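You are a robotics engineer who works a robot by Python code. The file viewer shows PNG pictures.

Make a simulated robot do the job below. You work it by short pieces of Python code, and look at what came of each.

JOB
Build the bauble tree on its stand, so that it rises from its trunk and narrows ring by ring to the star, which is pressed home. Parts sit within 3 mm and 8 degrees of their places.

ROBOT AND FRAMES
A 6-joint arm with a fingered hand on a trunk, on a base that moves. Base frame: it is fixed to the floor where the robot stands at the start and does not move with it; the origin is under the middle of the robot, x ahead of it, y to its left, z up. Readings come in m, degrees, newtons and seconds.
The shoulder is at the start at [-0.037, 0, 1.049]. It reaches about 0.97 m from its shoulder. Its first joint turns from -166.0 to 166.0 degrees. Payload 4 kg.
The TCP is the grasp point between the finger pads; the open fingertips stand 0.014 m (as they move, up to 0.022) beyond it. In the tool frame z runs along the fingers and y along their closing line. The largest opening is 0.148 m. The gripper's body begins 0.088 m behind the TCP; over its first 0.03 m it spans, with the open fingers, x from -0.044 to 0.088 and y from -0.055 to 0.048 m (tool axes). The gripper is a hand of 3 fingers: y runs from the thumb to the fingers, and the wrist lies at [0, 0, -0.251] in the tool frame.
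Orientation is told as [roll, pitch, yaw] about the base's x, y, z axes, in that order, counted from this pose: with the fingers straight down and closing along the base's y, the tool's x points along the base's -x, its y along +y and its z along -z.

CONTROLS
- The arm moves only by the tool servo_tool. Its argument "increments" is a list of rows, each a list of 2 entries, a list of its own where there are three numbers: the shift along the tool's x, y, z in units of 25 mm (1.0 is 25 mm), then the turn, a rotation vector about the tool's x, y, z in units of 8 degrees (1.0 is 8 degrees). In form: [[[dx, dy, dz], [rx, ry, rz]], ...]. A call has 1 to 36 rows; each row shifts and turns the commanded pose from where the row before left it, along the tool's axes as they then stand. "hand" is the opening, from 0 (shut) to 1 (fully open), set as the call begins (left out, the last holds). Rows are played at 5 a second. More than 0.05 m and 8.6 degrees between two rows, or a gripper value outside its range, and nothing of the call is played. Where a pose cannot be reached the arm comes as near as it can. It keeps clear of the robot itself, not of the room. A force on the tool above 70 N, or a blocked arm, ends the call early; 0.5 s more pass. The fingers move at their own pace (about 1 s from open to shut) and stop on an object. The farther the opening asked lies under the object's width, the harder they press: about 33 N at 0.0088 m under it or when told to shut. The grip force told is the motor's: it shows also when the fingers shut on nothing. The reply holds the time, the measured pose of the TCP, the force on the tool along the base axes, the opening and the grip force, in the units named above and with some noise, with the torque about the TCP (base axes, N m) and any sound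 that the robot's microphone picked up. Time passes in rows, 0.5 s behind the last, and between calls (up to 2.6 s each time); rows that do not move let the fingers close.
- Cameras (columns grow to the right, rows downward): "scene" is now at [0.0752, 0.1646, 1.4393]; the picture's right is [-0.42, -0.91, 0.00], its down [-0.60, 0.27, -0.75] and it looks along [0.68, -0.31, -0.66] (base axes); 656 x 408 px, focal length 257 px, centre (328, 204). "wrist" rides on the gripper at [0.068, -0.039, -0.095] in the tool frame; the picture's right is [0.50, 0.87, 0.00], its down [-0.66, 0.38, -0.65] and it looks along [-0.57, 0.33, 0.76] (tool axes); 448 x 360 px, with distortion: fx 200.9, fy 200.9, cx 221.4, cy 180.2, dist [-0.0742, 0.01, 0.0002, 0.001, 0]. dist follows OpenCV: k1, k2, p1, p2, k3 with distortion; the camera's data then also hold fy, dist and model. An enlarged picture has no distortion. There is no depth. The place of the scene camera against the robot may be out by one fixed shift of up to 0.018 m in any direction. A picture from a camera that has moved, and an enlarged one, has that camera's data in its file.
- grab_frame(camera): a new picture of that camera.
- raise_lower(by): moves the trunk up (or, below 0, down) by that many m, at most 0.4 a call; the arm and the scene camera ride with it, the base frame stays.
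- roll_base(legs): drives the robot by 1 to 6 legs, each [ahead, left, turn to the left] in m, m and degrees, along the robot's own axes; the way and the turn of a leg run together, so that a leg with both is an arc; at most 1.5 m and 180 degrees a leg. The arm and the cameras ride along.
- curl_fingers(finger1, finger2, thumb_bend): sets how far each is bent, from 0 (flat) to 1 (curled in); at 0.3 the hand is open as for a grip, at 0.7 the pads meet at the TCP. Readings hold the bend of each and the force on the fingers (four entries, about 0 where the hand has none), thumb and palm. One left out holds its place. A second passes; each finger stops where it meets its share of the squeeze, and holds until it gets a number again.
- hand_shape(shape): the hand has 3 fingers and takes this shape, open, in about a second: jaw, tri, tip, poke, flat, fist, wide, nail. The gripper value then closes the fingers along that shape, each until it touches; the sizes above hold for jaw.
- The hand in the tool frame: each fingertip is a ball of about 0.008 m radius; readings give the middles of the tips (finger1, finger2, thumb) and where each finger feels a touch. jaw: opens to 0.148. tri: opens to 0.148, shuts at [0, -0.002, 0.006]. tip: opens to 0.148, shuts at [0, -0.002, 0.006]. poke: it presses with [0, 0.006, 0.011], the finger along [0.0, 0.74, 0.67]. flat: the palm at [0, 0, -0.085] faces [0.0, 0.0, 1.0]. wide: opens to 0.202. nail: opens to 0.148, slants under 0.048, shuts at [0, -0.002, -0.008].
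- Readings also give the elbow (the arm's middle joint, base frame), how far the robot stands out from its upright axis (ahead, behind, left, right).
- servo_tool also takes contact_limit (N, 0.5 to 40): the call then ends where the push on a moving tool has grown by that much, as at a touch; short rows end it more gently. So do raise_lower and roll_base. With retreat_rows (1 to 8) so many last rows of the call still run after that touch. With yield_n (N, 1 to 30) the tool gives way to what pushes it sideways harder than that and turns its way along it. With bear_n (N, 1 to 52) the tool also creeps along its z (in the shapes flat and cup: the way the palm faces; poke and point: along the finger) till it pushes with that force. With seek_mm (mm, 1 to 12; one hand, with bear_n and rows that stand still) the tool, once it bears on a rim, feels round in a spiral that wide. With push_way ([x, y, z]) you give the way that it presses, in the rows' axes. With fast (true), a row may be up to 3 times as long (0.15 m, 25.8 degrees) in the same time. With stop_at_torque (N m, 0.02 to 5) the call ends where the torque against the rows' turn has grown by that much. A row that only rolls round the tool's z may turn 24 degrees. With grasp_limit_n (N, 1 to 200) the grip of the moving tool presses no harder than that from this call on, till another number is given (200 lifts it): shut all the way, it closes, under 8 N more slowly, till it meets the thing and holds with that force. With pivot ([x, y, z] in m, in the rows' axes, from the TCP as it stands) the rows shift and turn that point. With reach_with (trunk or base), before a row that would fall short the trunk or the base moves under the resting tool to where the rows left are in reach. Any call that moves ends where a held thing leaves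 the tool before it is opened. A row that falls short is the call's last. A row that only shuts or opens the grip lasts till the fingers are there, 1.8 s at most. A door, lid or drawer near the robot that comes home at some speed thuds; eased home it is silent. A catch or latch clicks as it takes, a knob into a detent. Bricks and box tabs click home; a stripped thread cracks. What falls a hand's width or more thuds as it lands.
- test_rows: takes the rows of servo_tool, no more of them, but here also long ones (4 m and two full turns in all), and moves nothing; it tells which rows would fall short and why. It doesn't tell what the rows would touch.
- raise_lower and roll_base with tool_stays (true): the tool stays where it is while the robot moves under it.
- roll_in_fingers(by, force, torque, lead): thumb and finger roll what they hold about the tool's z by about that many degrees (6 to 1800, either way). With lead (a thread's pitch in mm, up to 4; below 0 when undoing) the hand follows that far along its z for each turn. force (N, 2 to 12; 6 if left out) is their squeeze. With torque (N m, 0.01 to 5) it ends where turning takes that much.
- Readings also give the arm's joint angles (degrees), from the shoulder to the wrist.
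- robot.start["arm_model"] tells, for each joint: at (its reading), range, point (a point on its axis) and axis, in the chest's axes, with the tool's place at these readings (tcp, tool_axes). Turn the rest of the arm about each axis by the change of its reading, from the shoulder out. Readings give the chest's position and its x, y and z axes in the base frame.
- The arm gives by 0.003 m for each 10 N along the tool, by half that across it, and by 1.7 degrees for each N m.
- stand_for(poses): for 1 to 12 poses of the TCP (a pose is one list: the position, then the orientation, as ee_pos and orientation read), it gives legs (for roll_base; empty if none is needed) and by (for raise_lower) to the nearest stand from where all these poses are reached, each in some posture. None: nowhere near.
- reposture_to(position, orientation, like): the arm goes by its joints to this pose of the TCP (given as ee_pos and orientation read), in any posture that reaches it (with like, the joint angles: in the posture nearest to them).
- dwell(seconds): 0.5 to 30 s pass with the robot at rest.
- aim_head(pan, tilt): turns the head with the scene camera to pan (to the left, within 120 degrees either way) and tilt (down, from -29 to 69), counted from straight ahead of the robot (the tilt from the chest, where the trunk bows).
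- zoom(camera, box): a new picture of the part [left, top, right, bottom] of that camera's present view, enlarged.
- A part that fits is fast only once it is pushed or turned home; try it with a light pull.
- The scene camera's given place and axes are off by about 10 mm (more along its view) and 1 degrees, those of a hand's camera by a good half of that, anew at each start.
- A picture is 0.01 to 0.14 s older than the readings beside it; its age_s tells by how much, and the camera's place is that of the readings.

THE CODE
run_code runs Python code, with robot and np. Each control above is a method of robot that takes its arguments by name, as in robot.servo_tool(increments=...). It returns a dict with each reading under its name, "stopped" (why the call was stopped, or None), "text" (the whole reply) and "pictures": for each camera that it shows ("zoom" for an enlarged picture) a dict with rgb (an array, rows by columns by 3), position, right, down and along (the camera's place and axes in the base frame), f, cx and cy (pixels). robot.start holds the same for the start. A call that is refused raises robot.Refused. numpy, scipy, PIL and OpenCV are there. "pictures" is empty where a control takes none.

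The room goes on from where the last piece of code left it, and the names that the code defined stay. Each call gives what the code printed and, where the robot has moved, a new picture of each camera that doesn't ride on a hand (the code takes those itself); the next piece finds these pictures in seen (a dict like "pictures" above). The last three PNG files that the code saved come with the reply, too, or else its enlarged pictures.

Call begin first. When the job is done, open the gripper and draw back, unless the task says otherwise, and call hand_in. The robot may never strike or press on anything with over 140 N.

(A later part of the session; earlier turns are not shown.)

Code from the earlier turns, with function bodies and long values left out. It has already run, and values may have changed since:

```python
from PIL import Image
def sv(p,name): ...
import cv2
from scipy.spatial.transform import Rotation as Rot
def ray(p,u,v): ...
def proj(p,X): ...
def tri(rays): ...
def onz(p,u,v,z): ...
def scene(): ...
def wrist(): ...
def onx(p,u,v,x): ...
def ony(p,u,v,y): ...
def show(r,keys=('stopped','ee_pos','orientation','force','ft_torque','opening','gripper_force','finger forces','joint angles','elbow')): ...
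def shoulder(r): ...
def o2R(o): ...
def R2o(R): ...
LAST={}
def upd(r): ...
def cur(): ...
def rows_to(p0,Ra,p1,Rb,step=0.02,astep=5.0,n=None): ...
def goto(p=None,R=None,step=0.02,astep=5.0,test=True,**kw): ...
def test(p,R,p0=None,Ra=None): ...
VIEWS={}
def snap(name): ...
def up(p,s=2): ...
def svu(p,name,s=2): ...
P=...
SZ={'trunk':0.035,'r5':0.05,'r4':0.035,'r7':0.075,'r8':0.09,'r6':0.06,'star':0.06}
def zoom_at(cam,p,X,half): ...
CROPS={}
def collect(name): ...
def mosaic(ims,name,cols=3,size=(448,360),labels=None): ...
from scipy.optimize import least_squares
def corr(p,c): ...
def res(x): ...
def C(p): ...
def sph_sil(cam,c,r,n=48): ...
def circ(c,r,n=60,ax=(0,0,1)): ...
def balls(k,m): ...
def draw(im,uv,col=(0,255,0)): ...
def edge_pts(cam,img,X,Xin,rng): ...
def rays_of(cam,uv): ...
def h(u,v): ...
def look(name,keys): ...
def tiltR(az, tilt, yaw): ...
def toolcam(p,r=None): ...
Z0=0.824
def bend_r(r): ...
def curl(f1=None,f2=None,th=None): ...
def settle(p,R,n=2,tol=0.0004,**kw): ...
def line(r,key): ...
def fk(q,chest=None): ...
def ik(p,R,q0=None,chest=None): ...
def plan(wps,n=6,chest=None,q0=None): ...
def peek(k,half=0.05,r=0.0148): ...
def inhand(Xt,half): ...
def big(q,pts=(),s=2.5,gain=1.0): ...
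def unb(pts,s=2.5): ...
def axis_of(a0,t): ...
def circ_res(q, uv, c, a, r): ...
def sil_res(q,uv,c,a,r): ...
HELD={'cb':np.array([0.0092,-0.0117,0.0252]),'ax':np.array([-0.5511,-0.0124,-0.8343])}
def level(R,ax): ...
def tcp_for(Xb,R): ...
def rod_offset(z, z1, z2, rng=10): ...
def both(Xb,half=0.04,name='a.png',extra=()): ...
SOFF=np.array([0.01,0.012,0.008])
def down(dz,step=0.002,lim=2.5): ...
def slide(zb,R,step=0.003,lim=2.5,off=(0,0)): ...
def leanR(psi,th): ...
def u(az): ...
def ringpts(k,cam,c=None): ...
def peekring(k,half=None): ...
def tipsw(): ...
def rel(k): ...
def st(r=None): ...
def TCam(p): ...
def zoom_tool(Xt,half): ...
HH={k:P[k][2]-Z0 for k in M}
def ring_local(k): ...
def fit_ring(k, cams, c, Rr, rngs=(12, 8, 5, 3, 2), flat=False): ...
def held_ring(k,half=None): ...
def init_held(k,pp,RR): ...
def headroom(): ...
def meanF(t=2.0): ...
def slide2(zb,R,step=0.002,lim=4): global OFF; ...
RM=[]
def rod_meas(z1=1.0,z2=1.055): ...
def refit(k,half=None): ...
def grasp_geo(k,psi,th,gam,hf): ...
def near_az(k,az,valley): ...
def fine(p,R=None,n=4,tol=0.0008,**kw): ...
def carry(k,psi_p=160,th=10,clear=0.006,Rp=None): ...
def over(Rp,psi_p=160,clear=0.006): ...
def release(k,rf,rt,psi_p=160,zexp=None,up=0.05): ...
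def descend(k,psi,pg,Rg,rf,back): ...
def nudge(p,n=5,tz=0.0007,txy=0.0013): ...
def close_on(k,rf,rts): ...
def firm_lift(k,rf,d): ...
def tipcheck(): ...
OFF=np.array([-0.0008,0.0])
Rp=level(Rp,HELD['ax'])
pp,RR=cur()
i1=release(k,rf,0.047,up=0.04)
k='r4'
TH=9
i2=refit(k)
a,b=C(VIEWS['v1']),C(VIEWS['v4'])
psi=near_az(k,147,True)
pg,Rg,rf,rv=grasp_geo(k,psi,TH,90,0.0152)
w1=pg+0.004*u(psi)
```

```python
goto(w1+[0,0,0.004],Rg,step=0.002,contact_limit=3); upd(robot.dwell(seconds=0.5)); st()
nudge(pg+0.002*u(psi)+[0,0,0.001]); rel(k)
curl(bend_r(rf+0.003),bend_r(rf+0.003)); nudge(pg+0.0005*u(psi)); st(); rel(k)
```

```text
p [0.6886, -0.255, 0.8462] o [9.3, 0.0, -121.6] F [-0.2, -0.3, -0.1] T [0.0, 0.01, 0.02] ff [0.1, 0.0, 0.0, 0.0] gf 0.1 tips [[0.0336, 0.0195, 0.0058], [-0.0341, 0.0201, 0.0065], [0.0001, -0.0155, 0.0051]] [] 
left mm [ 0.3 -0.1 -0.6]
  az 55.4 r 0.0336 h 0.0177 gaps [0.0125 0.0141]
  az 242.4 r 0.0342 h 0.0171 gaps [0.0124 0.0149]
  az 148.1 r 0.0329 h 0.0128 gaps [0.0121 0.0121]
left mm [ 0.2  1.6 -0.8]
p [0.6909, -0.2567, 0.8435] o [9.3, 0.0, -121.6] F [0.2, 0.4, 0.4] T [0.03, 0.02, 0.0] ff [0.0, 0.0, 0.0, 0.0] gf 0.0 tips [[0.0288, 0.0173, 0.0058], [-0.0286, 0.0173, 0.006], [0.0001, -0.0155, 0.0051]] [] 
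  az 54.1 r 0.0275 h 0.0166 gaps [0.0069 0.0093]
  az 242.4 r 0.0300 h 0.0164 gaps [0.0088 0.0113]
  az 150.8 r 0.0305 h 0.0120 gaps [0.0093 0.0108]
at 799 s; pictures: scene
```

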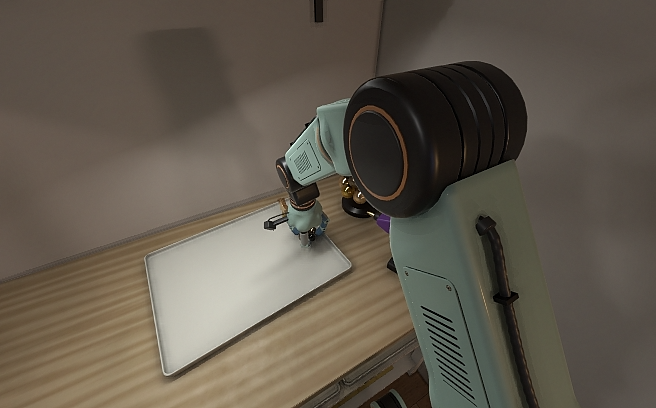

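```python
nudge(pg+0.0007*u(psi)-[0,0,0.0006],tz=0.0005,txy=0.0015,n=6); st(); rel(k)
p0,Ra=cur(); init_held(k,p0,Ra)
for df,rt in ((0.0,0.0115),(-0.002,0.009),(-0.004,0.007)):
    curl(bend_r(rf+df),bend_r(rf+df),bend_r(rt)); upd(robot.dwell(seconds=0.5)); st()
    if LAST['gripper_force']>6: break
rel(k); i1=held_ring(k); Image.fromarray(i1).save('a.png')
```

```text
left mm [ 0.1 -0.2  0.1]
p [0.6908, -0.2548, 0.842] o [9.4, -0.1, -121.6] F [0.0, 0.0, 0.2] T [0.02, -0.01, -0.02] ff [0.0, 0.0, 0.0, 0.0] gf 0.0 tips [[0.0288, 0.0173, 0.0058], [-0.0286, 0.0173, 0.006], [0.0001, -0.0155, 0.0051]] [] 
  az 56.5 r 0.0290 h 0.0151 gaps [0.0085 0.0096]
  az 240.4 r 0.0284 h 0.0150 gaps [0.0079 0.0093]
  az 147.9 r 0.0315 h 0.0104 gaps [0.0109 0.0111]
p [0.6908, -0.2548, 0.842] o [9.4, -0.1, -121.6] F [0.0, 0.9, -0.2] T [0.04, 0.0, 0.01] ff [0.1, 0.2, 0.1, 0.0] gf 0.0 tips [[0.0292, 0.0168, 0.0057], [-0.0273, 0.0161, 0.0063], [0.0003, -0.0141, 0.0058]] [] 
p [0.6911, -0.255, 0.8422] o [9.4, -0.1, -121.6] F [0.5, -0.1, 2.1] T [0.01, -0.05, 0.03] ff [4.8, 4.6, 4.4, 0.0] gf 6.7 tips [[0.0258, 0.015, 0.0067], [-0.0275, 0.0153, 0.0076], [0.0, -0.0099, 0.0075]] ['touch: [[0.0219, 0.012, 0.0072], [-0.0229, 0.0121, 0.0071], [0.0003, -0.0046, 0.0061]]'] 
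  az 60.1 r 0.0260 h 0.0140 gaps [0.006  0.0072]
  az 237.7 r 0.0273 h 0.0132 gaps [0.0074 0.0077]
  az 148.0 r 0.0252 h 0.0092 gaps [0.0062 0.0063]
in hand [-0.0003  0.0142  0.0201] ax [ 0.0015  0.119  -0.9929] err 0.05 moved mm [-0.2  0.3 -0.4] deg [-2.6 -0.1 -0.3]
at 804 s; pictures: scene, a.png
```

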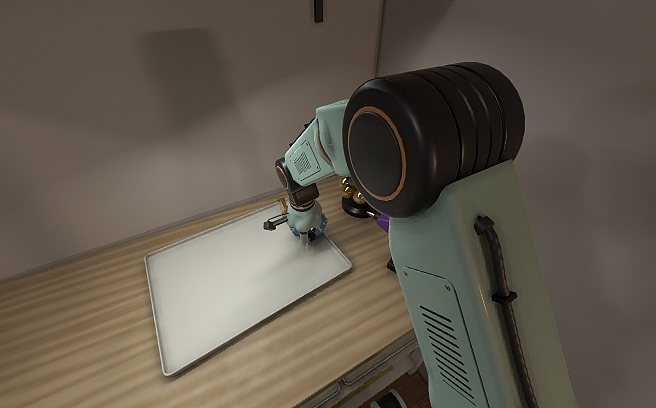

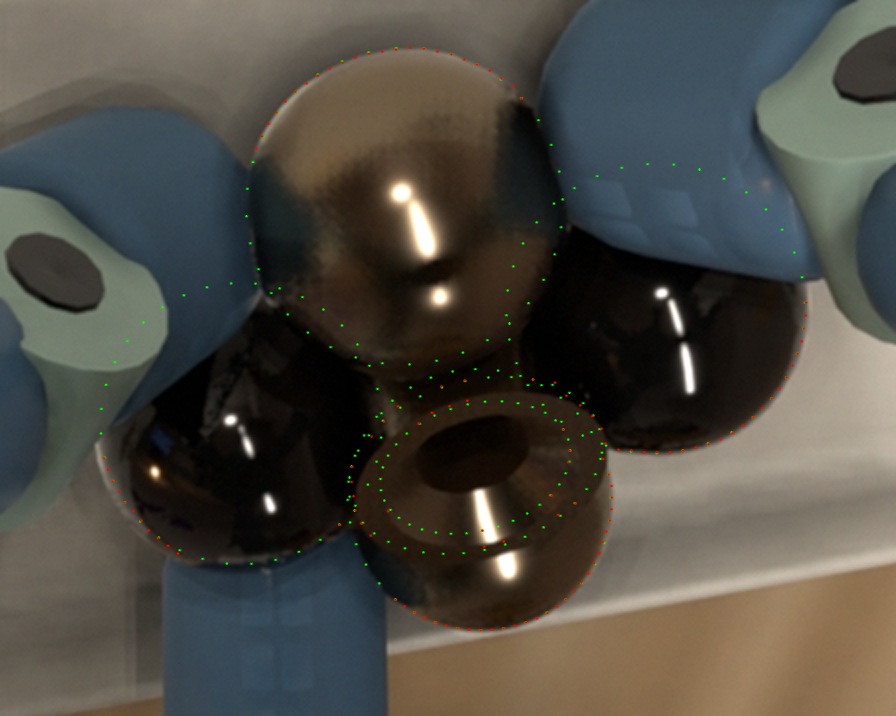

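```python
P['r4'][2]+=0.0008; HH['r4']=P['r4'][2]-Z0
p0,Ra=cur(); goto(p0+[0,0,0.012],step=0.001); upd(robot.dwell(seconds=2)); st()
i1=held_ring(k,0.036); upd(robot.dwell(seconds=8)); st(); i2=held_ring(k,0.036)
mosaic([i1,i2],'a.png',cols=2,size=(896,720))
Rp=level(leanR(160,8),HELD['ax']); w=tcp_for(P['rodt']+[0,0,0.006],Rp); print('wrist will be',w-0.251*Rp[:,2])
```

```text
p [0.691, -0.2551, 0.8539] o [9.2, 0.1, -121.6] F [-0.8, 0.5, -0.6] T [-0.02, 0.04, 0.0] ff [4.5, 4.4, 4.7, 0.0] gf 7.4 tips [[0.0258, 0.015, 0.0067], [-0.0275, 0.0153, 0.0076], [0.0, -0.0099, 0.0075]] ['touch: [[0.0222, 0.0112, 0.0068], [-0.0221, 0.012, 0.0066], [-0.0003, -0.0045, 0.0073]]'] 
in hand [0.0004 0.013  0.0193] ax [-0.0101  0.1611 -0.9869] err 0.05 moved mm [ 0.7 -1.2 -0.8] deg [2.4 0.6 0.3]
p [0.691, -0.2551, 0.8539] o [9.2, 0.1, -121.6] F [0.2, 0.3, -0.4] T [0.01, -0.06, 0.01] ff [4.5, 4.3, 4.7, 0.0] gf 7.0 tips [[0.0258, 0.015, 0.0067], [-0.0275, 0.0153, 0.0076], [0.0, -0.0099, 0.0075]] ['touch: [[0.0226, 0.0125, 0.0066], [-0.0218, 0.0121, 0.0068], [-0.0008, -0.0059, 0.0069]]'] 
in hand [0.0004 0.0129 0.0193] ax [-0.0104  0.162  -0.9867] err 0.05 moved mm [ 0.  -0.  -0.1] deg [0.1 0.  0. ]
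wrist will be [ 0.6925 -0.4584  1.3379]
at 817 s; pictures: scene, a.png
```

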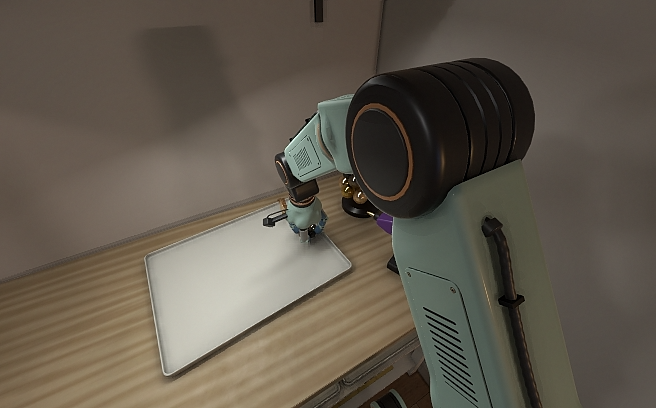

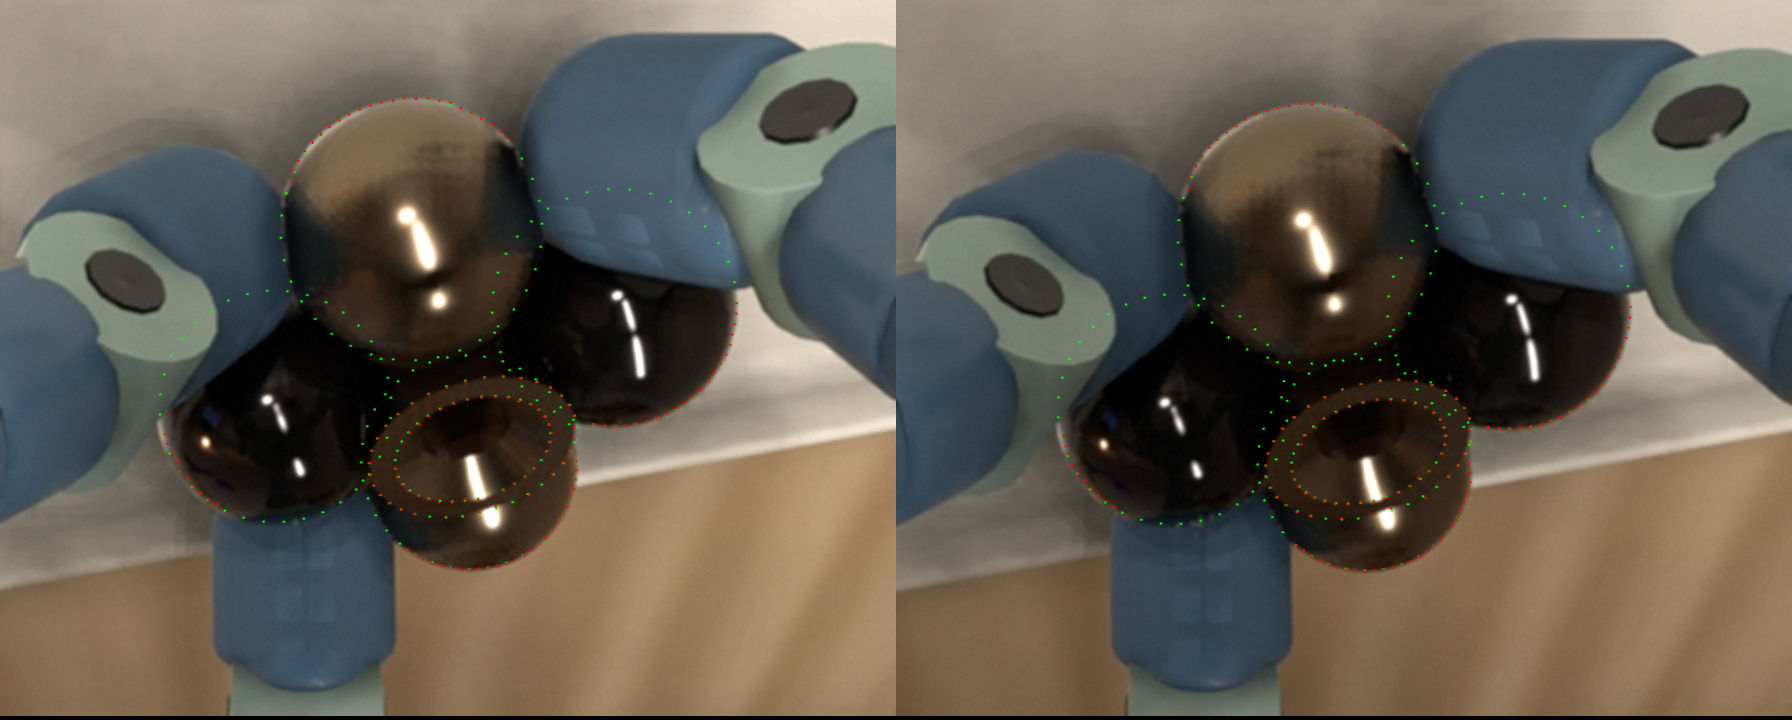

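```python
Rp=carry(k,th=8,clear=0.007); i1=held_ring(k,0.036); Rp=level(Rp,HELD['ax']); robot.aim_head(pan=-42,tilt=20)
i0=tipcheck()
OFF=np.array([-0.0002,-0.0005])
w=tcp_for(P['rodt']+[*OFF,0.006],Rp); assert (w-0.251*Rp[:,2])[2]<1.344
goto(w+0.02*u(160)+[0,0,0.001],Rp,step=0.005,contact_limit=3); upd(robot.dwell(seconds=0.5))
goto(w,Rp,step=0.003,contact_limit=3); upd(robot.dwell(seconds=0.5)); fine(w,n=2,tol=0.001,contact_limit=3)
i1=held_ring(k,0.036); pp,RR=cur(); print('over',((pp+RR@HELD['cb']-P['rodt'])*1000).round(1),LAST['force'])
s=scene(); zs=zoom_at('scene',s,P['rodt']+SOFF,0.06)
mosaic([i0,zs['rgb']],'a.png',cols=2,size=(656,408))
```

```text
[ 0.691 -0.255  0.97 ] q [ 2. 11. 90. -5. 59. 32.] err 0.0 min|q5| 45  elbow [ 0.324 -0.223  1.317] wrist [ 0.657 -0.234  1.217]
[ 0.62 -0.24  1.06] q [ 1. -3. 95. -4. 68. 20.] err 0.0 min|q5| 60  elbow [ 0.238 -0.22   1.352] wrist [ 0.583 -0.224  1.307]
[ 0.636 -0.441  1.091] q [29.  8. 77.  6. 76. -9.] err 0.0 min|q5| 69  elbow [ 0.291 -0.261  1.331] wrist [ 0.599 -0.424  1.339]
[ 0.73  -0.475  1.091] q [27. 28. 45.  6. 88. -6.] err 0.0 min|q5| 77  elbow [ 0.387 -0.314  1.258] wrist [ 0.693 -0.458  1.339]
p [0.6352, -0.4407, 1.092] o [9.4, -0.7, -110.0] F [-0.6, -0.7, 0.7] T [-0.02, -0.02, -0.01] ff [4.5, 4.2, 4.9, 0.0] gf 7.3 tips [[0.0258, 0.015, 0.0067], [-0.0275, 0.0153, 0.0076], [0.0, -0.0099, 0.0075]] ['touch: [[0.0221, 0.012, 0.0065], [-0.0216, 0.0127, 0.0068], [-0.0002, -0.004, 0.0073]]'] 
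in hand [0.0002 0.0129 0.0195] ax [-0.0085  0.1713 -0.9852] err 0.03 moved mm [-0.2 -0.   0.2] deg [ 0.5 -0.2  0.3]
in hand [0.0002 0.0129 0.0194] ax [-0.0122  0.169  -0.9855] err 0.04 moved mm [ 0.1  0.  -0. ] deg [-0.1  0.3 -0.5]
over [-0.7  0.1  5.2] [0.2, -0.7, -0.2]
at 838 s; pictures: scene, a.png
```

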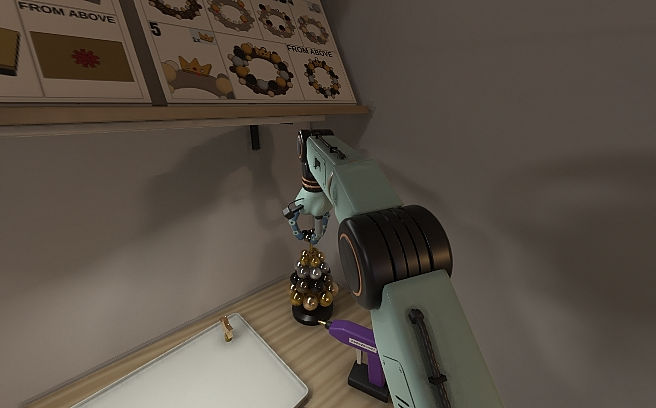

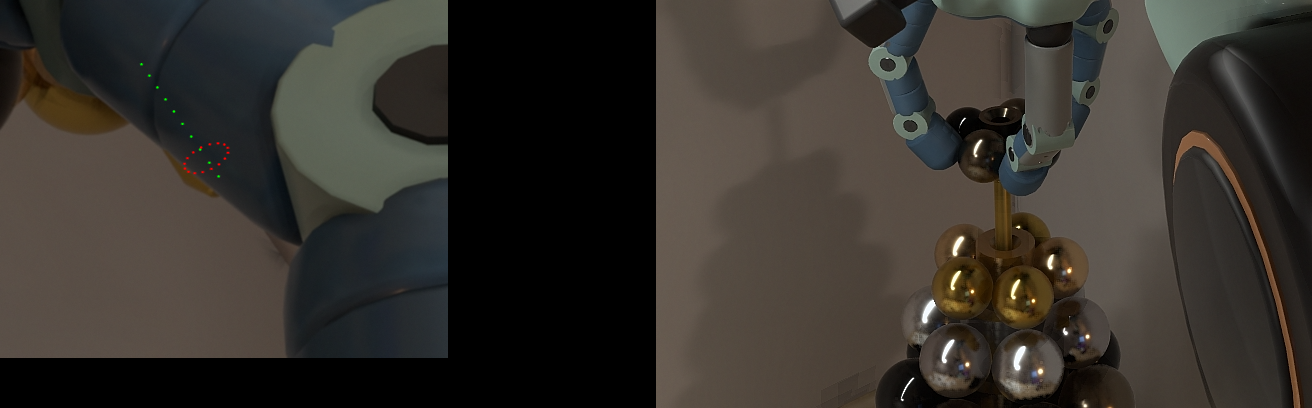

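```python
for zb in (1.065,1.057,1.047,1.037):
    if slide2(zb,Rp,step=0.001,lim=3): break
else:
    slide(1.022,Rp,step=0.001,lim=3.5,off=OFF)
st(); i1=held_ring(k,0.036); pp,RR=cur(); print('seat',pp+RR@HELD['cb'],'expected',0.9985+HH['r5'])
Image.fromarray(i1).save('a.png')
```

```text
rel [ 0.4 -0.2 -2.8] z 1.0645 ax [-0.004 -0.002] F [-0.2, -0.6, -0.7] T [0.02, 0.0, 0.01] ff [4.3, 4.2, 0.0]
rel [ 1.6  0.  -9.7] z 1.0576 ax [-0.004 -0.002] F [0.1, -1.0, -0.7] T [0.04, -0.01, 0.03] ff [4.4, 4.3, 0.0]
rel [ -1.6  -1.8 -18.9] z 1.0484 ax [-0.004 -0.002] F [1.1, -0.5, -0.8] T [-0.02, 0.01, 0.04] ff [5.0, 4.2, 0.0]
rel [  0.8   0.6 -31.6] z 1.0357 ax [-0.004 -0.002] F [0.1, 0.3, 0.9] T [-0.01, 0.0, 0.03] ff [4.5, 4.1, 0.0]
STOP stopped in row 10: the force on the tool changed by as much as was ask
rel [  0.1   0.4 -37.4] z 1.0299 ax [-0.006 -0.002] F [0.8, -0.1, 1.3] T [-0.01, -0.02, -0.02] ff [4.9, 4.7, 0.0]
p [0.7297, -0.4742, 1.0468] o [10.0, -0.5, -109.9] F [0.8, -0.1, 1.3] T [-0.01, -0.02, -0.02] ff [4.9, 4.7, 5.4, 0.0] gf 7.7 tips [[0.0251, 0.0149, 0.008], [-0.0261, 0.0156, 0.0071], [0.0002, -0.0095, 0.0055]] ['touch: [[0.022, 0.0115, 0.0075], [-0.022, 0.0113, 0.0068], [-0.0001, -0.0048, 0.0065]]'] 
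in hand [0.0005 0.0132 0.0189] ax [-0.0108  0.1582 -0.9873] err 0.04 moved mm [ 0.3  0.2 -0.5] deg [-0.6 -0.  -0.3]
seat [ 0.7451 -0.4794  1.0304] expected 1.0279079627846865
at 853 s; pictures: scene, a.png
```

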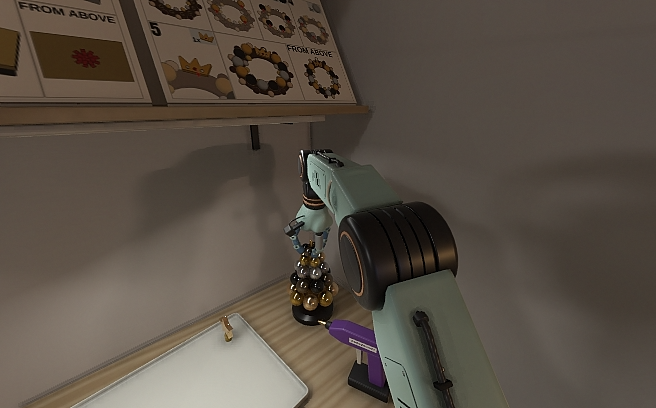

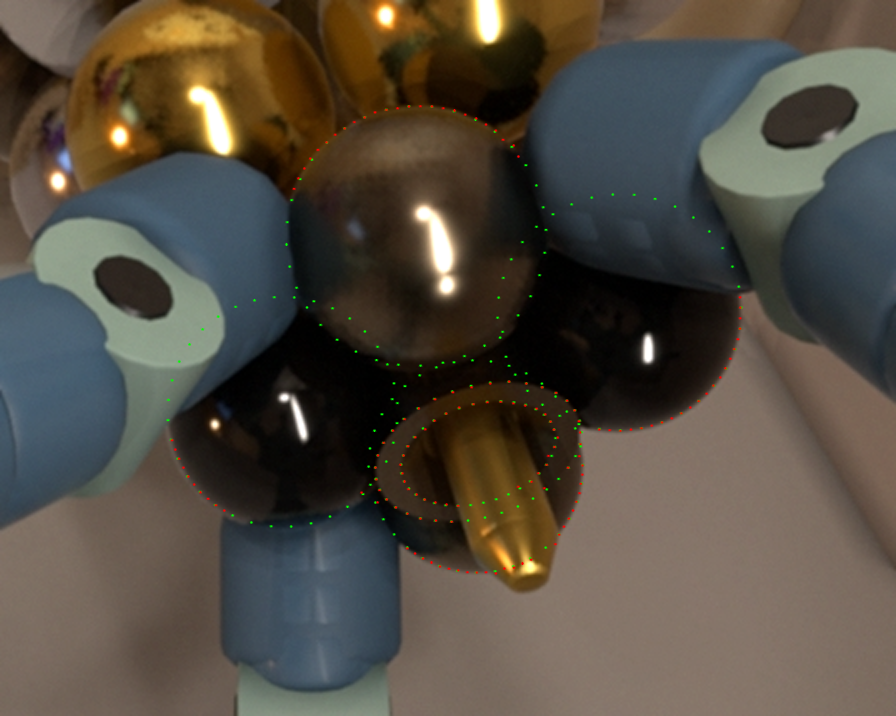

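```python
curl(bend_r(rf+0.003),bend_r(rf+0.003),bend_r(0.015))
i1=release(k,rf,0.02,up=0.036)
RM.clear(); ims=[cv2.resize(i1,(448,358))]
curl(0.3,0.3,0.3)
goto([0.63,-0.40,1.06],o2R([0,-20,-40]),step=0.012); ims.append(tipcheck()); look('t1',['rodt'])
goto([0.72,-0.33,1.04],o2R([0,-20,-100]),step=0.012); ims.append(tipcheck()); look('t2',['rodt'])
P['star']=np.array([0.81,-0.238,0.86]); SZ['star']=0.048
goto([0.76,-0.20,0.98],o2R([0,-15,-100]),step=0.015)
goto([0.79,-0.17,0.93],o2R([0,-15,-105]),step=0.012); look('u1',['star'])
goto([0.74,-0.19,0.93],o2R([0,-20,-60]),step=0.012); look('u2',['star'])
goto([0.73,-0.24,0.93],o2R([0,-20,-25]),step=0.012); look('u3',['star'])
mosaic(ims,'a.png'); mosaic([big(CROPS[(v,'star')],s=2) for v in ('u1','u2','u3')],'b.png',cols=2,size=(896,720))
```

```text
p [0.7296, -0.4743, 1.0464] o [9.9, -0.5, -109.9] F [0.4, -1.4, -0.5] T [-0.04, 0.03, 0.0] ff [0.0, 0.0, 0.1, 0.0] gf 0.1 tips [[0.0365, 0.0217, 0.0058], [-0.0372, 0.0214, 0.0061], [-0.0003, -0.0216, 0.006]] [] 
p [0.7171, -0.4696, 1.0842] o [10.0, -0.5, -109.9] F [-0.3, 0.3, 0.7] T [0.0, 0.05, 0.0] ff [0.0, 0.0, 0.0, 0.1] gf 0.1 tips [[0.0365, 0.0217, 0.0058], [-0.0372, 0.0214, 0.0061], [-0.0003, -0.0216, 0.006]] [] 
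placed [ 0.7459 -0.4813  1.0302] [-0.0134  0.0016  0.9999] 0.05238239717301682
at 881 s; pictures: scene, a.png, b.png
```

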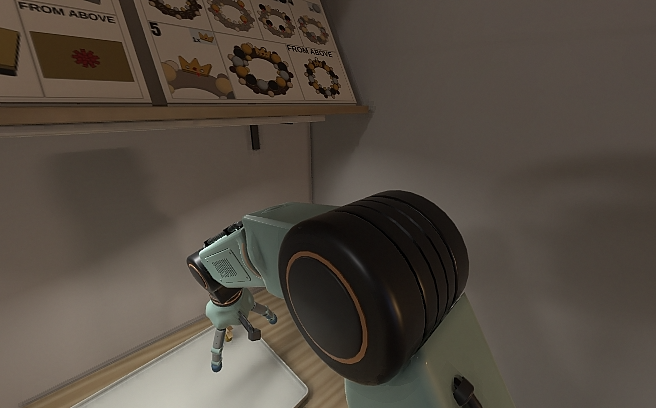

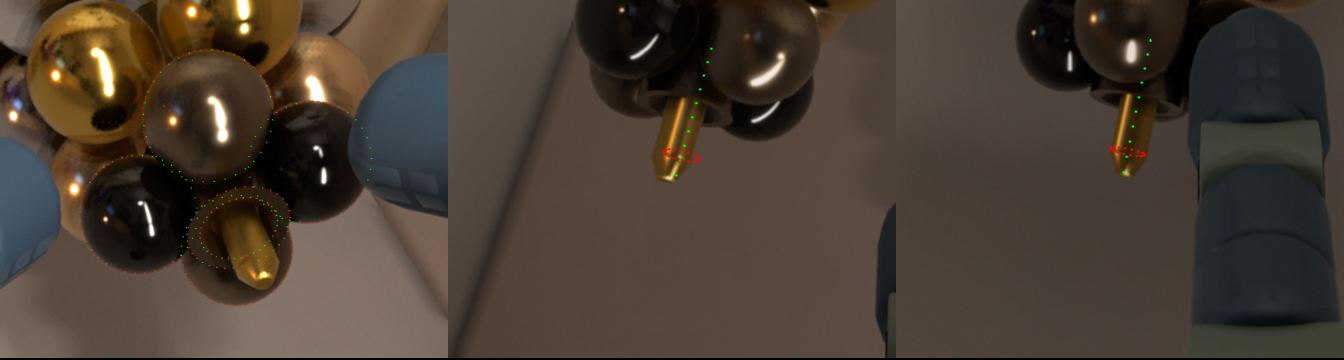

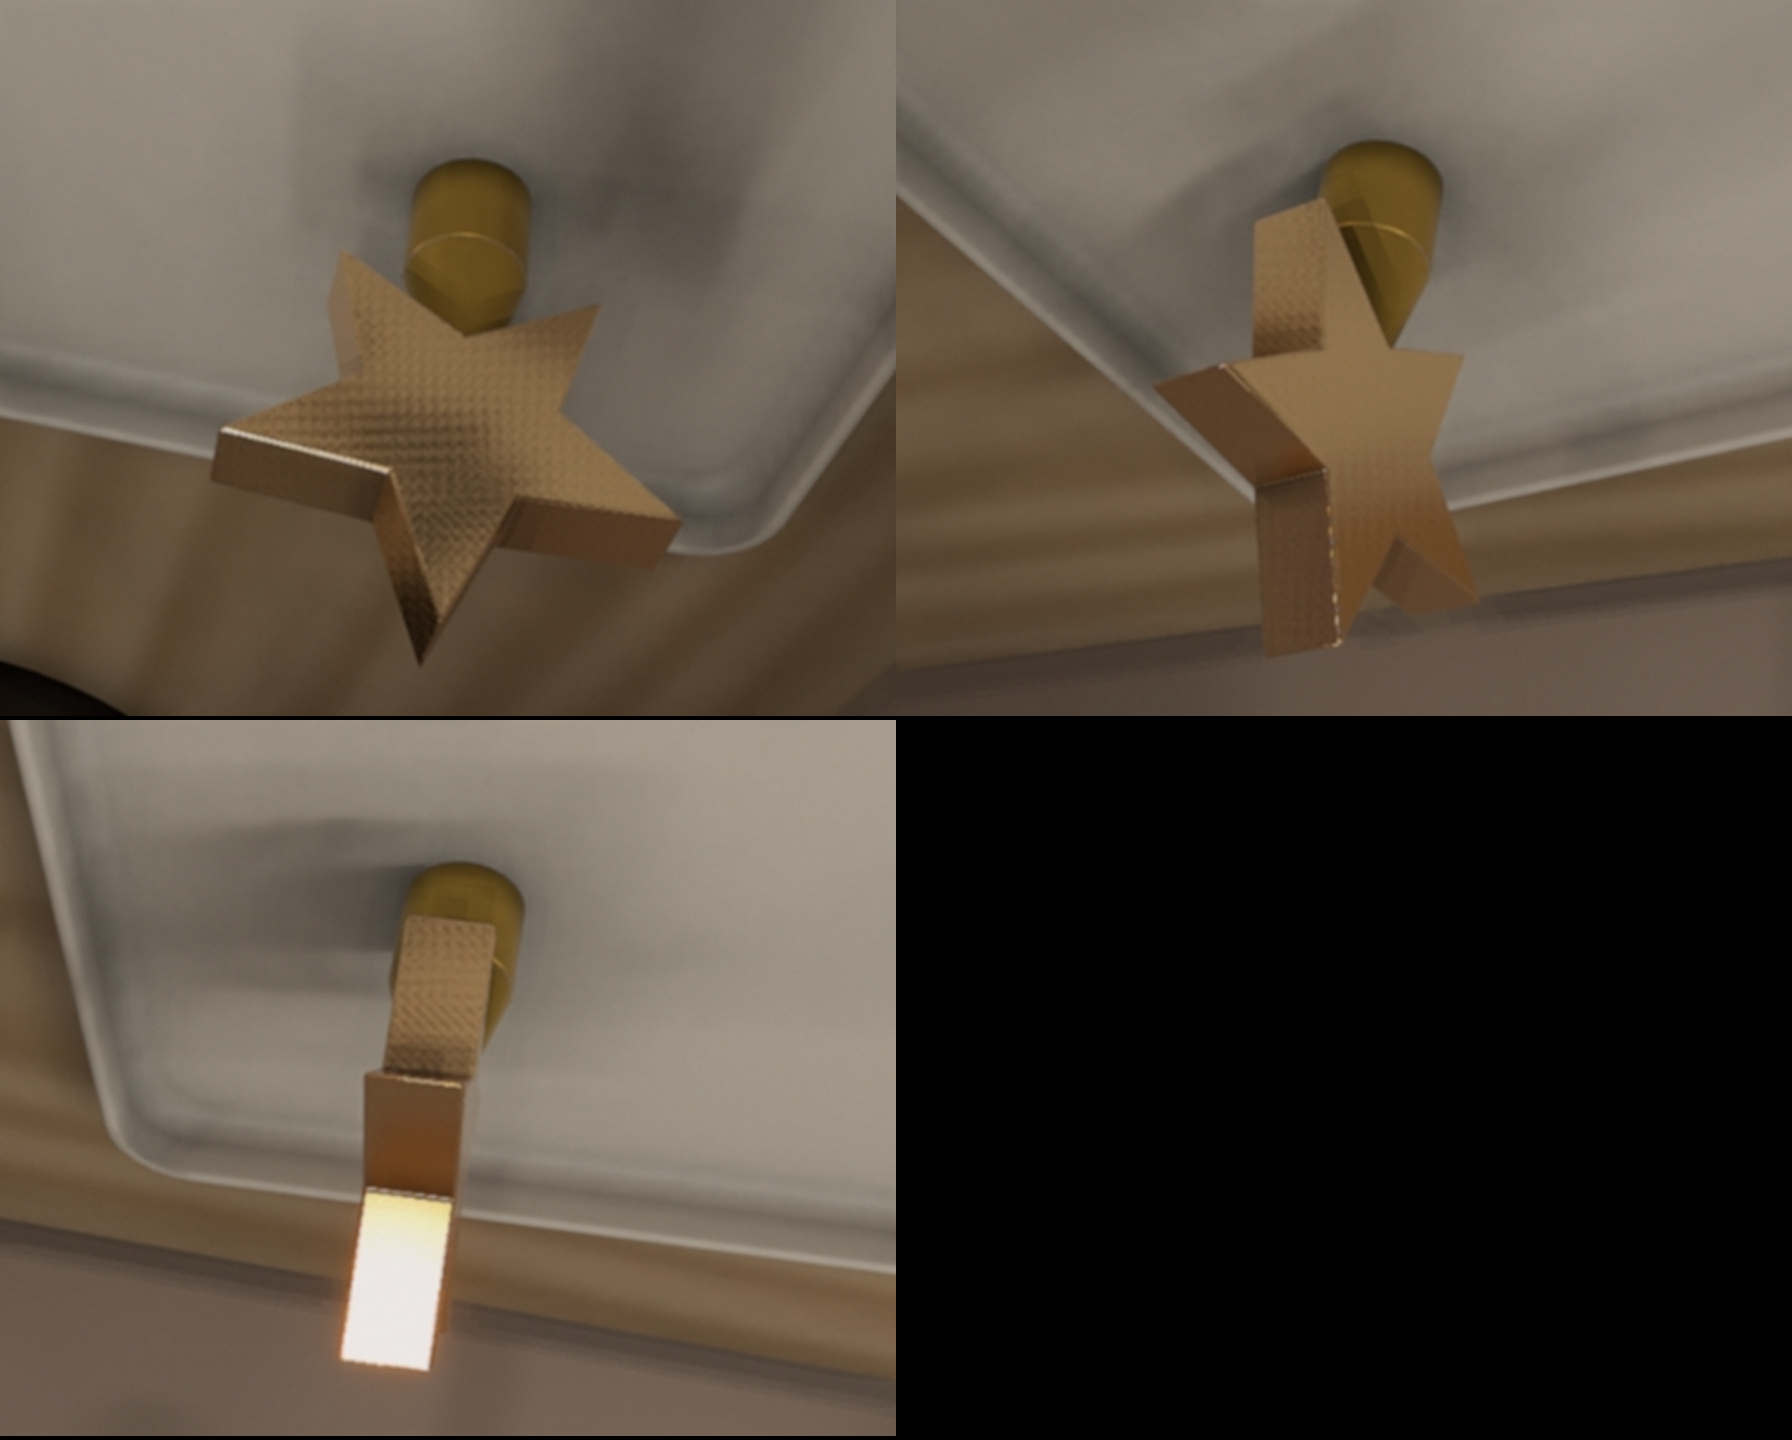

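```python
SO={'u1':{(234,1):(343,250),(270,1):(466,336),(306,1):(599,305),(342,1):(562,412),(18,1):(682,521),(54,1):(517,497),(90,1):(437,622),(126,1):(389,471),(162,1):(221,430),(198,1):(358,375),(90,-1):(420,666),(162,-1):(212,479),(126,-1):(373,520),(18,-1):(655,569),(234,-1):(328,300)},
'u2':{k_:(v[0]-896,v[1]) for k_,v in {(234,1):(1325,198),(270,1):(1391,348),(306,1):(1464,355),(342,1):(1432,462),(18,1):(1480,600),(54,1):(1402,538),(90,1):(1338,645),(126,1):(1326,470),(162,1):(1222,365),(198,1):(1323,349),(234,-1):(1255,223),(162,-1):(1153,385),(126,-1):(1256,488),(90,-1):(1266,656)}.items()},
'u3':{k_:(v[0],v[1]-720) for k_,v in {(234,1):(494,925),(162,1):(463,1085),(126,1):(452,1199),(90,1):(429,1369),(234,-1):(408,915),(162,-1):(365,1074),(126,-1):(366,1189),(90,-1):(341,1359)}.items()}}
SB={'u1':[(415,190),(440,166),(470,158),(505,166),(528,192)],'u2':[(x-896,y) for x,y in [(1325,175),(1350,147),(1380,140),(1415,149),(1442,182)]],'u3':[(x,y-720) for x,y in [(412,885),(435,866),(462,861),(495,871),(522,900)]]}
SL={'u1':[(410,255),(440,236),(470,233),(500,243),(524,268)],'u2':[(x-896,y) for x,y in [(1340,224),(1375,224),(1410,238),(1430,265)]]}
def sv_local(key,g):
    a,sd=key; r=g[1] if (a-90)%72==0 else g[2]
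    return np.array([r*np.cos(np.radians(a)),sd*g[3]/2,g[0]+r*np.sin(np.radians(a))])
def f(x):
    Rz=Rot.from_euler('z',x[3]).as_matrix(); out=[]
    for i,v in enumerate(SO):
        q=C(CROPS[(v,'star')]); c=x[:3]+x[10+3*i:13+3*i]; sc=((c-q['position'])@q['along'])/q['f']*1000
        for key,uv in SO[v].items(): out+=list((proj(q,c+Rz@sv_local(key,x[4:8]))[0]-unb([uv],2)[0])*sc)
        out+=list(circ_res(q,unb(SB[v],2),c,np.array([0,0,1.]),x[8]))
        if v in SL: out+=list(circ_res(q,unb(SL[v],2),c+[0,0,x[9]],np.array([0,0,1.]),x[8]))
    return np.array(out+list(x[10:]*300))
s=least_squares(f,np.r_[0.81,-0.238,Z0,0,0.05,0.03,0.013,0.01,0.008,0.015,np.zeros(9)],x_scale=[1e-3]*3+[0.02]+[1e-3]*15)
SC=s.x[:3];SYAW=s.x[3];SG=s.x[4:8];SR=s.x[8];SH=s.x[9]
print('base',SC,'yaw',np.degrees(SYAW),'hc,R,r,t',SG,'socket r,h',SR,SH,'rms',s.fun.std(),s.x[10:]*1000)
mosaic([big(CROPS[(v,'rodt')],[([P['rodt']],(0,255,0))],s=2,gain=1.4) for v in ('t1','t2')],'a.png',cols=2,size=(896,720))
```

```text
base [ 0.8119 -0.2394  0.8257] yaw 4.0251677385768465 hc,R,r,t [0.0459 0.0313 0.014  0.011 ] socket r,h 0.00861244414876585 0.015434872258715081 rms 0.22911576720971638 [ 0.3343 -0.5724  0.18   -0.1828  1.0202 -0.0591 -0.1515 -0.4479 -0.1209]
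at 881 s; pictures: a.png
```

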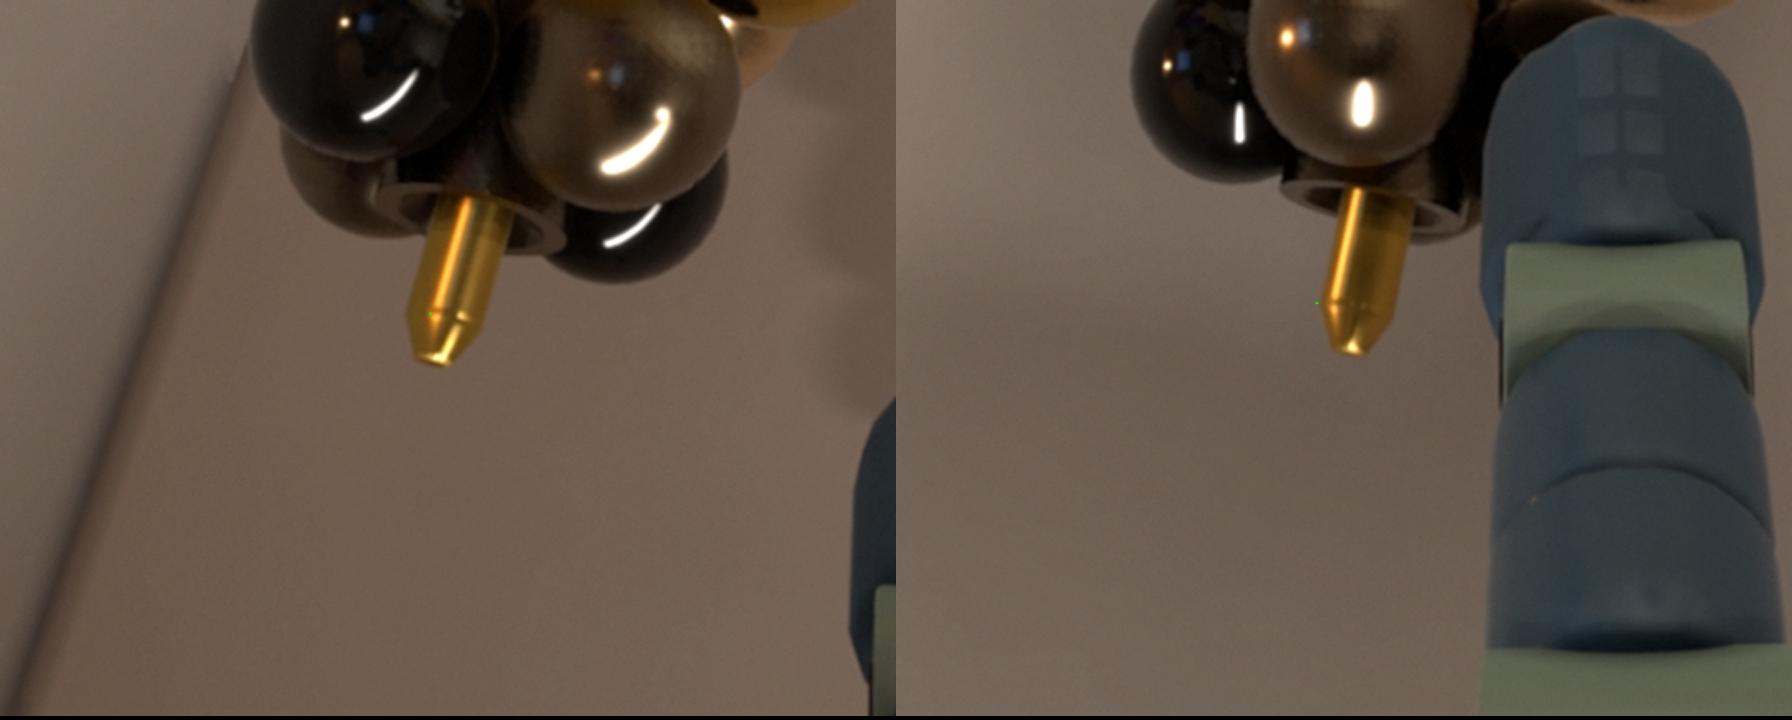

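```python
X,e=tri([ray(C(CROPS[('t1','rodt')]),*unb([(434,360)],2)[0]),ray(C(CROPS[('t2','rodt')]),*unb([(453,351)],2)[0])]); print('tip',X,e,P['rodt']); TIP2=X
KEYS=[(a,sd) for sd in (1,-1) for a in (90,126,162,198,234,270,306,342,18,54)]
def star_pts(c,Rs,n=6):
    V=np.array([sv_local(k_,SG) for k_ in KEYS]); out=[]
    for sd in (0,10):
        for i in range(10): out+=[V[sd+i]+(V[sd+(i+1)%10]-V[sd+i])*t for t in np.arange(n)/n]
    out=np.concatenate([out,circ([0,0,0],SR,24),circ([0,0,SH],SR,24)])
    return c+out@Rs.T
RS0=Rot.from_euler('z',SYAW).as_matrix()
Rg=o2R([0,-36,np.degrees(SYAW)]); gt=np.array([0,-0.0045,0.0075]); G=SC+[0,0,SG[0]]; pg=G-Rg@gt; w1=pg-0.05*Rg[:,2]
Rp=o2R([0,-36,-45]); wp=P['rodt']+[0,0,0.005+SG[0]]-Rp@gt
plan([(w1+[0,0,0.02],Rg),(w1,Rg),(pg,Rg),(pg+[0,0,0.1],Rg),([0.68,-0.33,1.12],Rp),(wp,Rp)])
curl(bend_r(0.024),bend_r(0.024),bend_r(0.025))
goto(w1+[0,0,0.02],Rg,step=0.01); goto(w1,Rg,step=0.005); settle(w1,Rg,tol=0.001); st(); print(LAST['joint angles'])
pc=C(wrist()); z=C(zoom_at('wrist',pc,G-[0,0,0.01],0.05)); Image.fromarray(big(z,[(star_pts(SC,RS0),(0,255,0))],s=2)).save('a.png')
```

```text
tip [ 0.7455 -0.4821  1.0679] [0.0002708807669647242, 0.0002708807669646633] [ 0.7448 -0.48    1.0673]
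[ 0.778 -0.237  0.938] q [   4.   13.  102.   16.   19. -111.] err 0.0 min|q5| 19  elbow [ 0.33  -0.227  1.314] wrist [ 0.631 -0.248  1.141]
[ 0.778 -0.237  0.918] q [   4.   14.  103.   18.   16. -113.] err 0.0 min|q5| 16  elbow [ 0.339 -0.227  1.309] wrist [ 0.631 -0.248  1.121]
[ 0.807 -0.235  0.878] q [   3.   21.   99.   20.   13. -115.] err 0.0 min|q5| 13  elbow [ 0.377 -0.229  1.282] wrist [ 0.66  -0.245  1.08 ]
[ 0.807 -0.235  0.978] q [   3.   14.   93.   11.   27. -105.] err 0.0 min|q5| 15  elbow [ 0.338 -0.226  1.309] wrist [ 0.66  -0.245  1.18 ]
[ 0.68 -0.33  1.12] q [  1.  -4.  94. -30.  55. -34.] err 0.0 min|q5| 28  elbow [ 0.23  -0.22   1.354] wrist [ 0.576 -0.226  1.323]
[ 0.745 -0.474  1.124] q [ 20.  10.  74. -14.  53. -58.] err 0.0 min|q5| 52  elbow [ 0.312 -0.255  1.321] wrist [ 0.641 -0.369  1.327]
p [0.7796, -0.2367, 0.9173] o [0.2, -36.3, 4.3] F [0.6, 1.0, -0.2] T [-0.02, 0.0, 0.03] ff [0.0, 0.0, 0.0, 0.0] gf 0.0 tips [[0.0211, 0.0116, 0.0065], [-0.0212, 0.0128, 0.0059], [-0.0002, -0.0259, 0.0059]] [] 
[3.8, 14.4, 0.0, 103.1, 20.2, 16.0, -115.6]
at 887 s; pictures: scene, a.png
```

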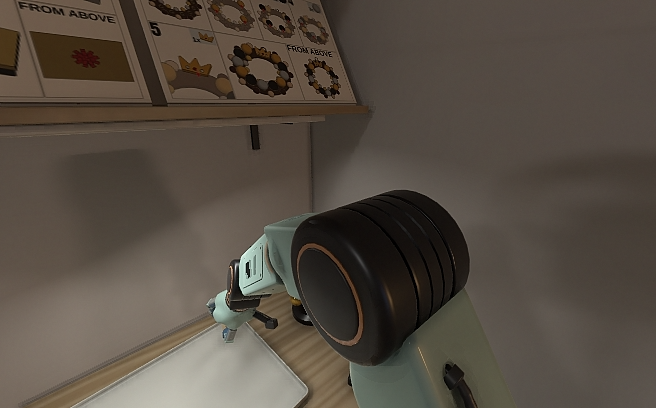

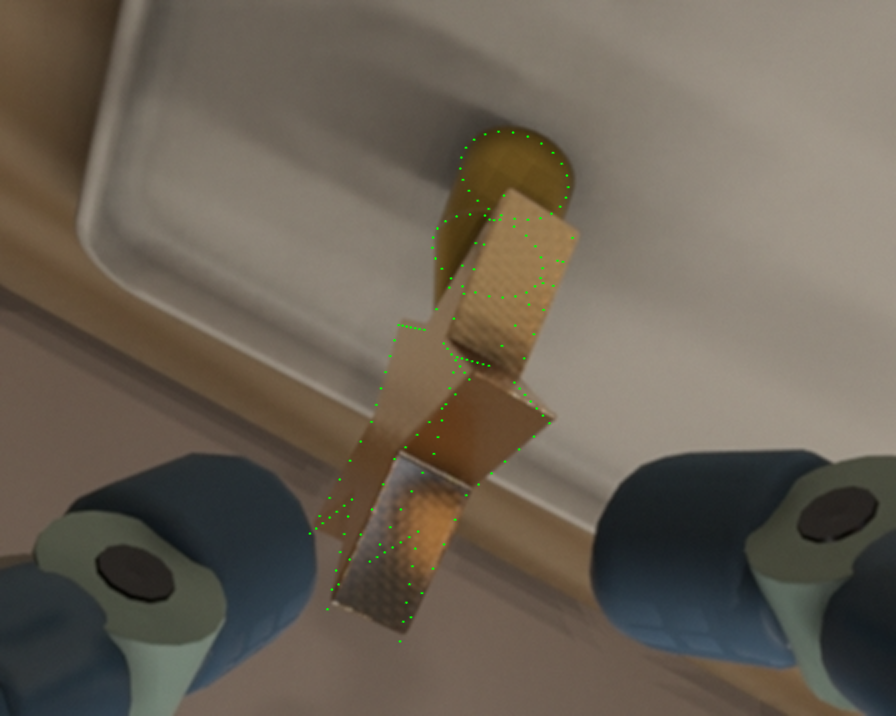

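```python
def srel():
    for t in tipsw(): print('  ',((RS0.T@(t-G))*1000).round(1))
goto(pg-0.03*Rg[:,2],Rg,step=0.003); upd(robot.dwell(seconds=0.5)); srel()
goto(pg-0.012*Rg[:,2],Rg,step=0.002,contact_limit=2.5); upd(robot.dwell(seconds=0.5)); srel()
goto(pg,Rg,step=0.002,contact_limit=2.5); upd(robot.dwell(seconds=0.5)); nudge(pg,txy=0.001,tz=0.001); st(); srel()
pc=C(wrist()); z=C(zoom_at('wrist',pc,G-[0,0,0.01],0.05)); Image.fromarray(big(z,[(star_pts(SC,RS0),(0,255,0))],s=2)).save('a.png')
```

```text
[-36.3  14.5  13. ]
   [-2.3 15.8 38.2]
   [-19.4 -23.   26.2]
   [-24.5  18.3  -2.5]
   [ 9.4 19.4 22.9]
   [ -7.7 -19.2  10.5]
left mm [ 0.9  0.  -0.1]
p [0.8063, -0.2352, 0.8778] o [0.1, -36.1, 3.8] F [0.4, 0.3, -0.1] T [-0.01, 0.01, 0.01] ff [0.1, 0.0, 0.1, 0.0] gf 0.0 tips [[0.0211, 0.0116, 0.0065], [-0.0212, 0.0128, 0.0059], [-0.0002, -0.0259, 0.0059]] [] 
   [-18.5  16.2 -11.5]
   [15.4 17.3 13.9]
   [ -1.7 -21.4   1.5]
at 900 s; pictures: scene, a.png
```

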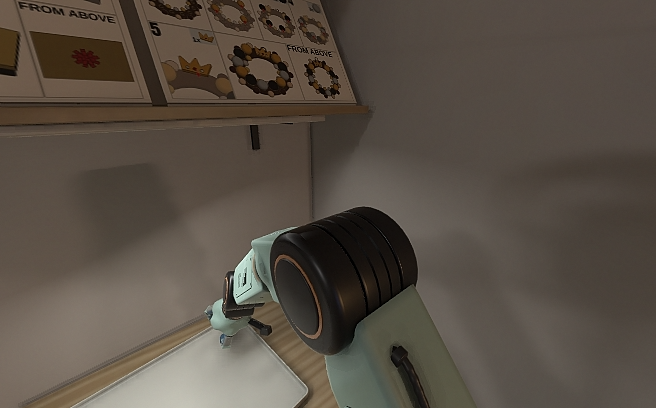

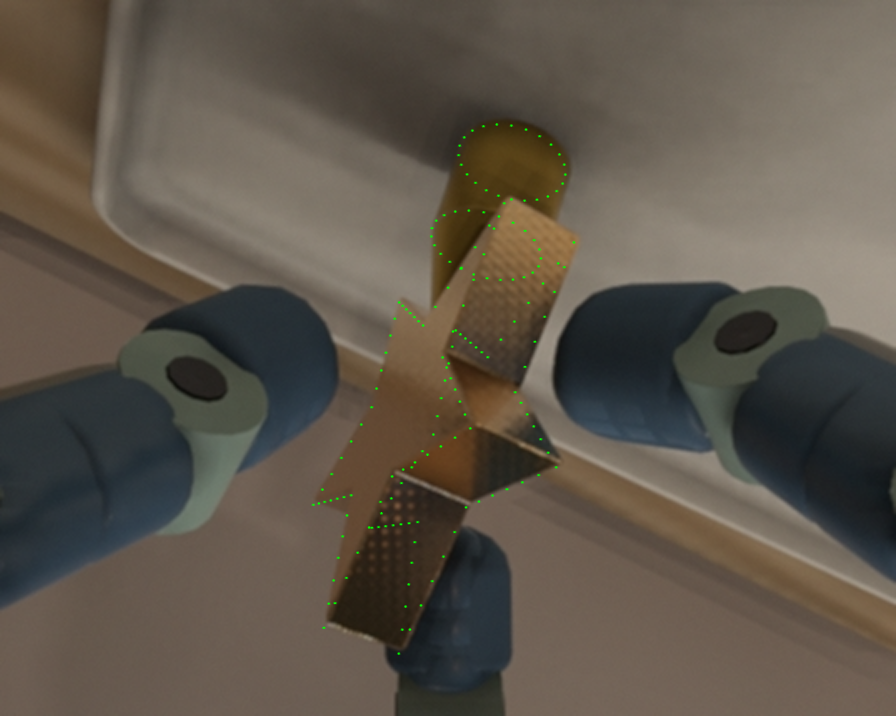

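```python
p0,Ra=cur()
for rf_,rt in ((0.016,0.020),(0.012,0.017),(0.009,0.0145),(0.007,0.0125)):
    curl(bend_r(rf_),bend_r(rf_),bend_r(rt)); upd(robot.dwell(seconds=0.5)); st()
    if LAST['gripper_force']>8: break
srel()
pc=C(wrist()); z=C(zoom_at('wrist',pc,G-[0,0,0.01],0.05)); Image.fromarray(big(z,[(star_pts(SC,RS0),(0,255,0))],s=2)).save('a.png')
```

```text
p [0.8063, -0.2352, 0.8777] o [0.1, -36.1, 3.8] F [-0.7, -0.4, -0.9] T [-0.01, -0.01, -0.02] ff [0.0, 0.0, 0.0, 0.0] gf 0.1 tips [[0.0146, 0.0089, 0.0058], [-0.0155, 0.0079, 0.006], [-0.0001, -0.0218, 0.0061]] [] 
p [0.8063, -0.235, 0.8777] o [0.1, -36.1, 3.8] F [0.7, -0.2, 0.5] T [0.02, 0.01, 0.01] ff [1.2, 0.8, 1.6, 0.0] gf 1.8 tips [[0.0114, 0.0058, 0.0061], [-0.0121, 0.0053, 0.0063], [0.0, -0.02, 0.0053]] ['touch: [[0.012, -0.0007, 0.0058], [-0.0109, -0.0017, 0.0058], [0.001, -0.0146, 0.0051]]'] 
p [0.8059, -0.2343, 0.8783] o [0.0, -36.1, 3.8] F [-0.2, -0.9, 1.0] T [0.0, -0.02, 0.0] ff [3.2, 3.3, 6.8, 0.1] gf 6.8 tips [[0.0094, 0.0058, 0.0049], [-0.0106, 0.0051, 0.0065], [0.0009, -0.0181, 0.0092]] ['touch: [[0.0089, -0.0005, 0.0064], [-0.0108, -0.0005, 0.0063], [0.0002, -0.0132, 0.0084]]'] 
p [0.8059, -0.2339, 0.878] o [0.1, -36.1, 3.8] F [0.3, 0.8, -0.5] T [0.03, -0.01, -0.03] ff [3.8, 3.0, 6.2, 0.1] gf 6.6 tips [[0.0102, 0.0042, 0.0061], [-0.0115, 0.003, 0.0062], [-0.0007, -0.0182, 0.0065]] ['touch: [[0.0097, -0.0019, 0.0055], [-0.0108, -0.0032, 0.0057], [-0.0005, -0.0153, 0.0075]]'] 
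   [-10.2  10.1  -4.5]
   [7.4 8.8 8.2]
   [ -1.3 -12.3   1.5]
at 907 s; pictures: scene, a.png
```

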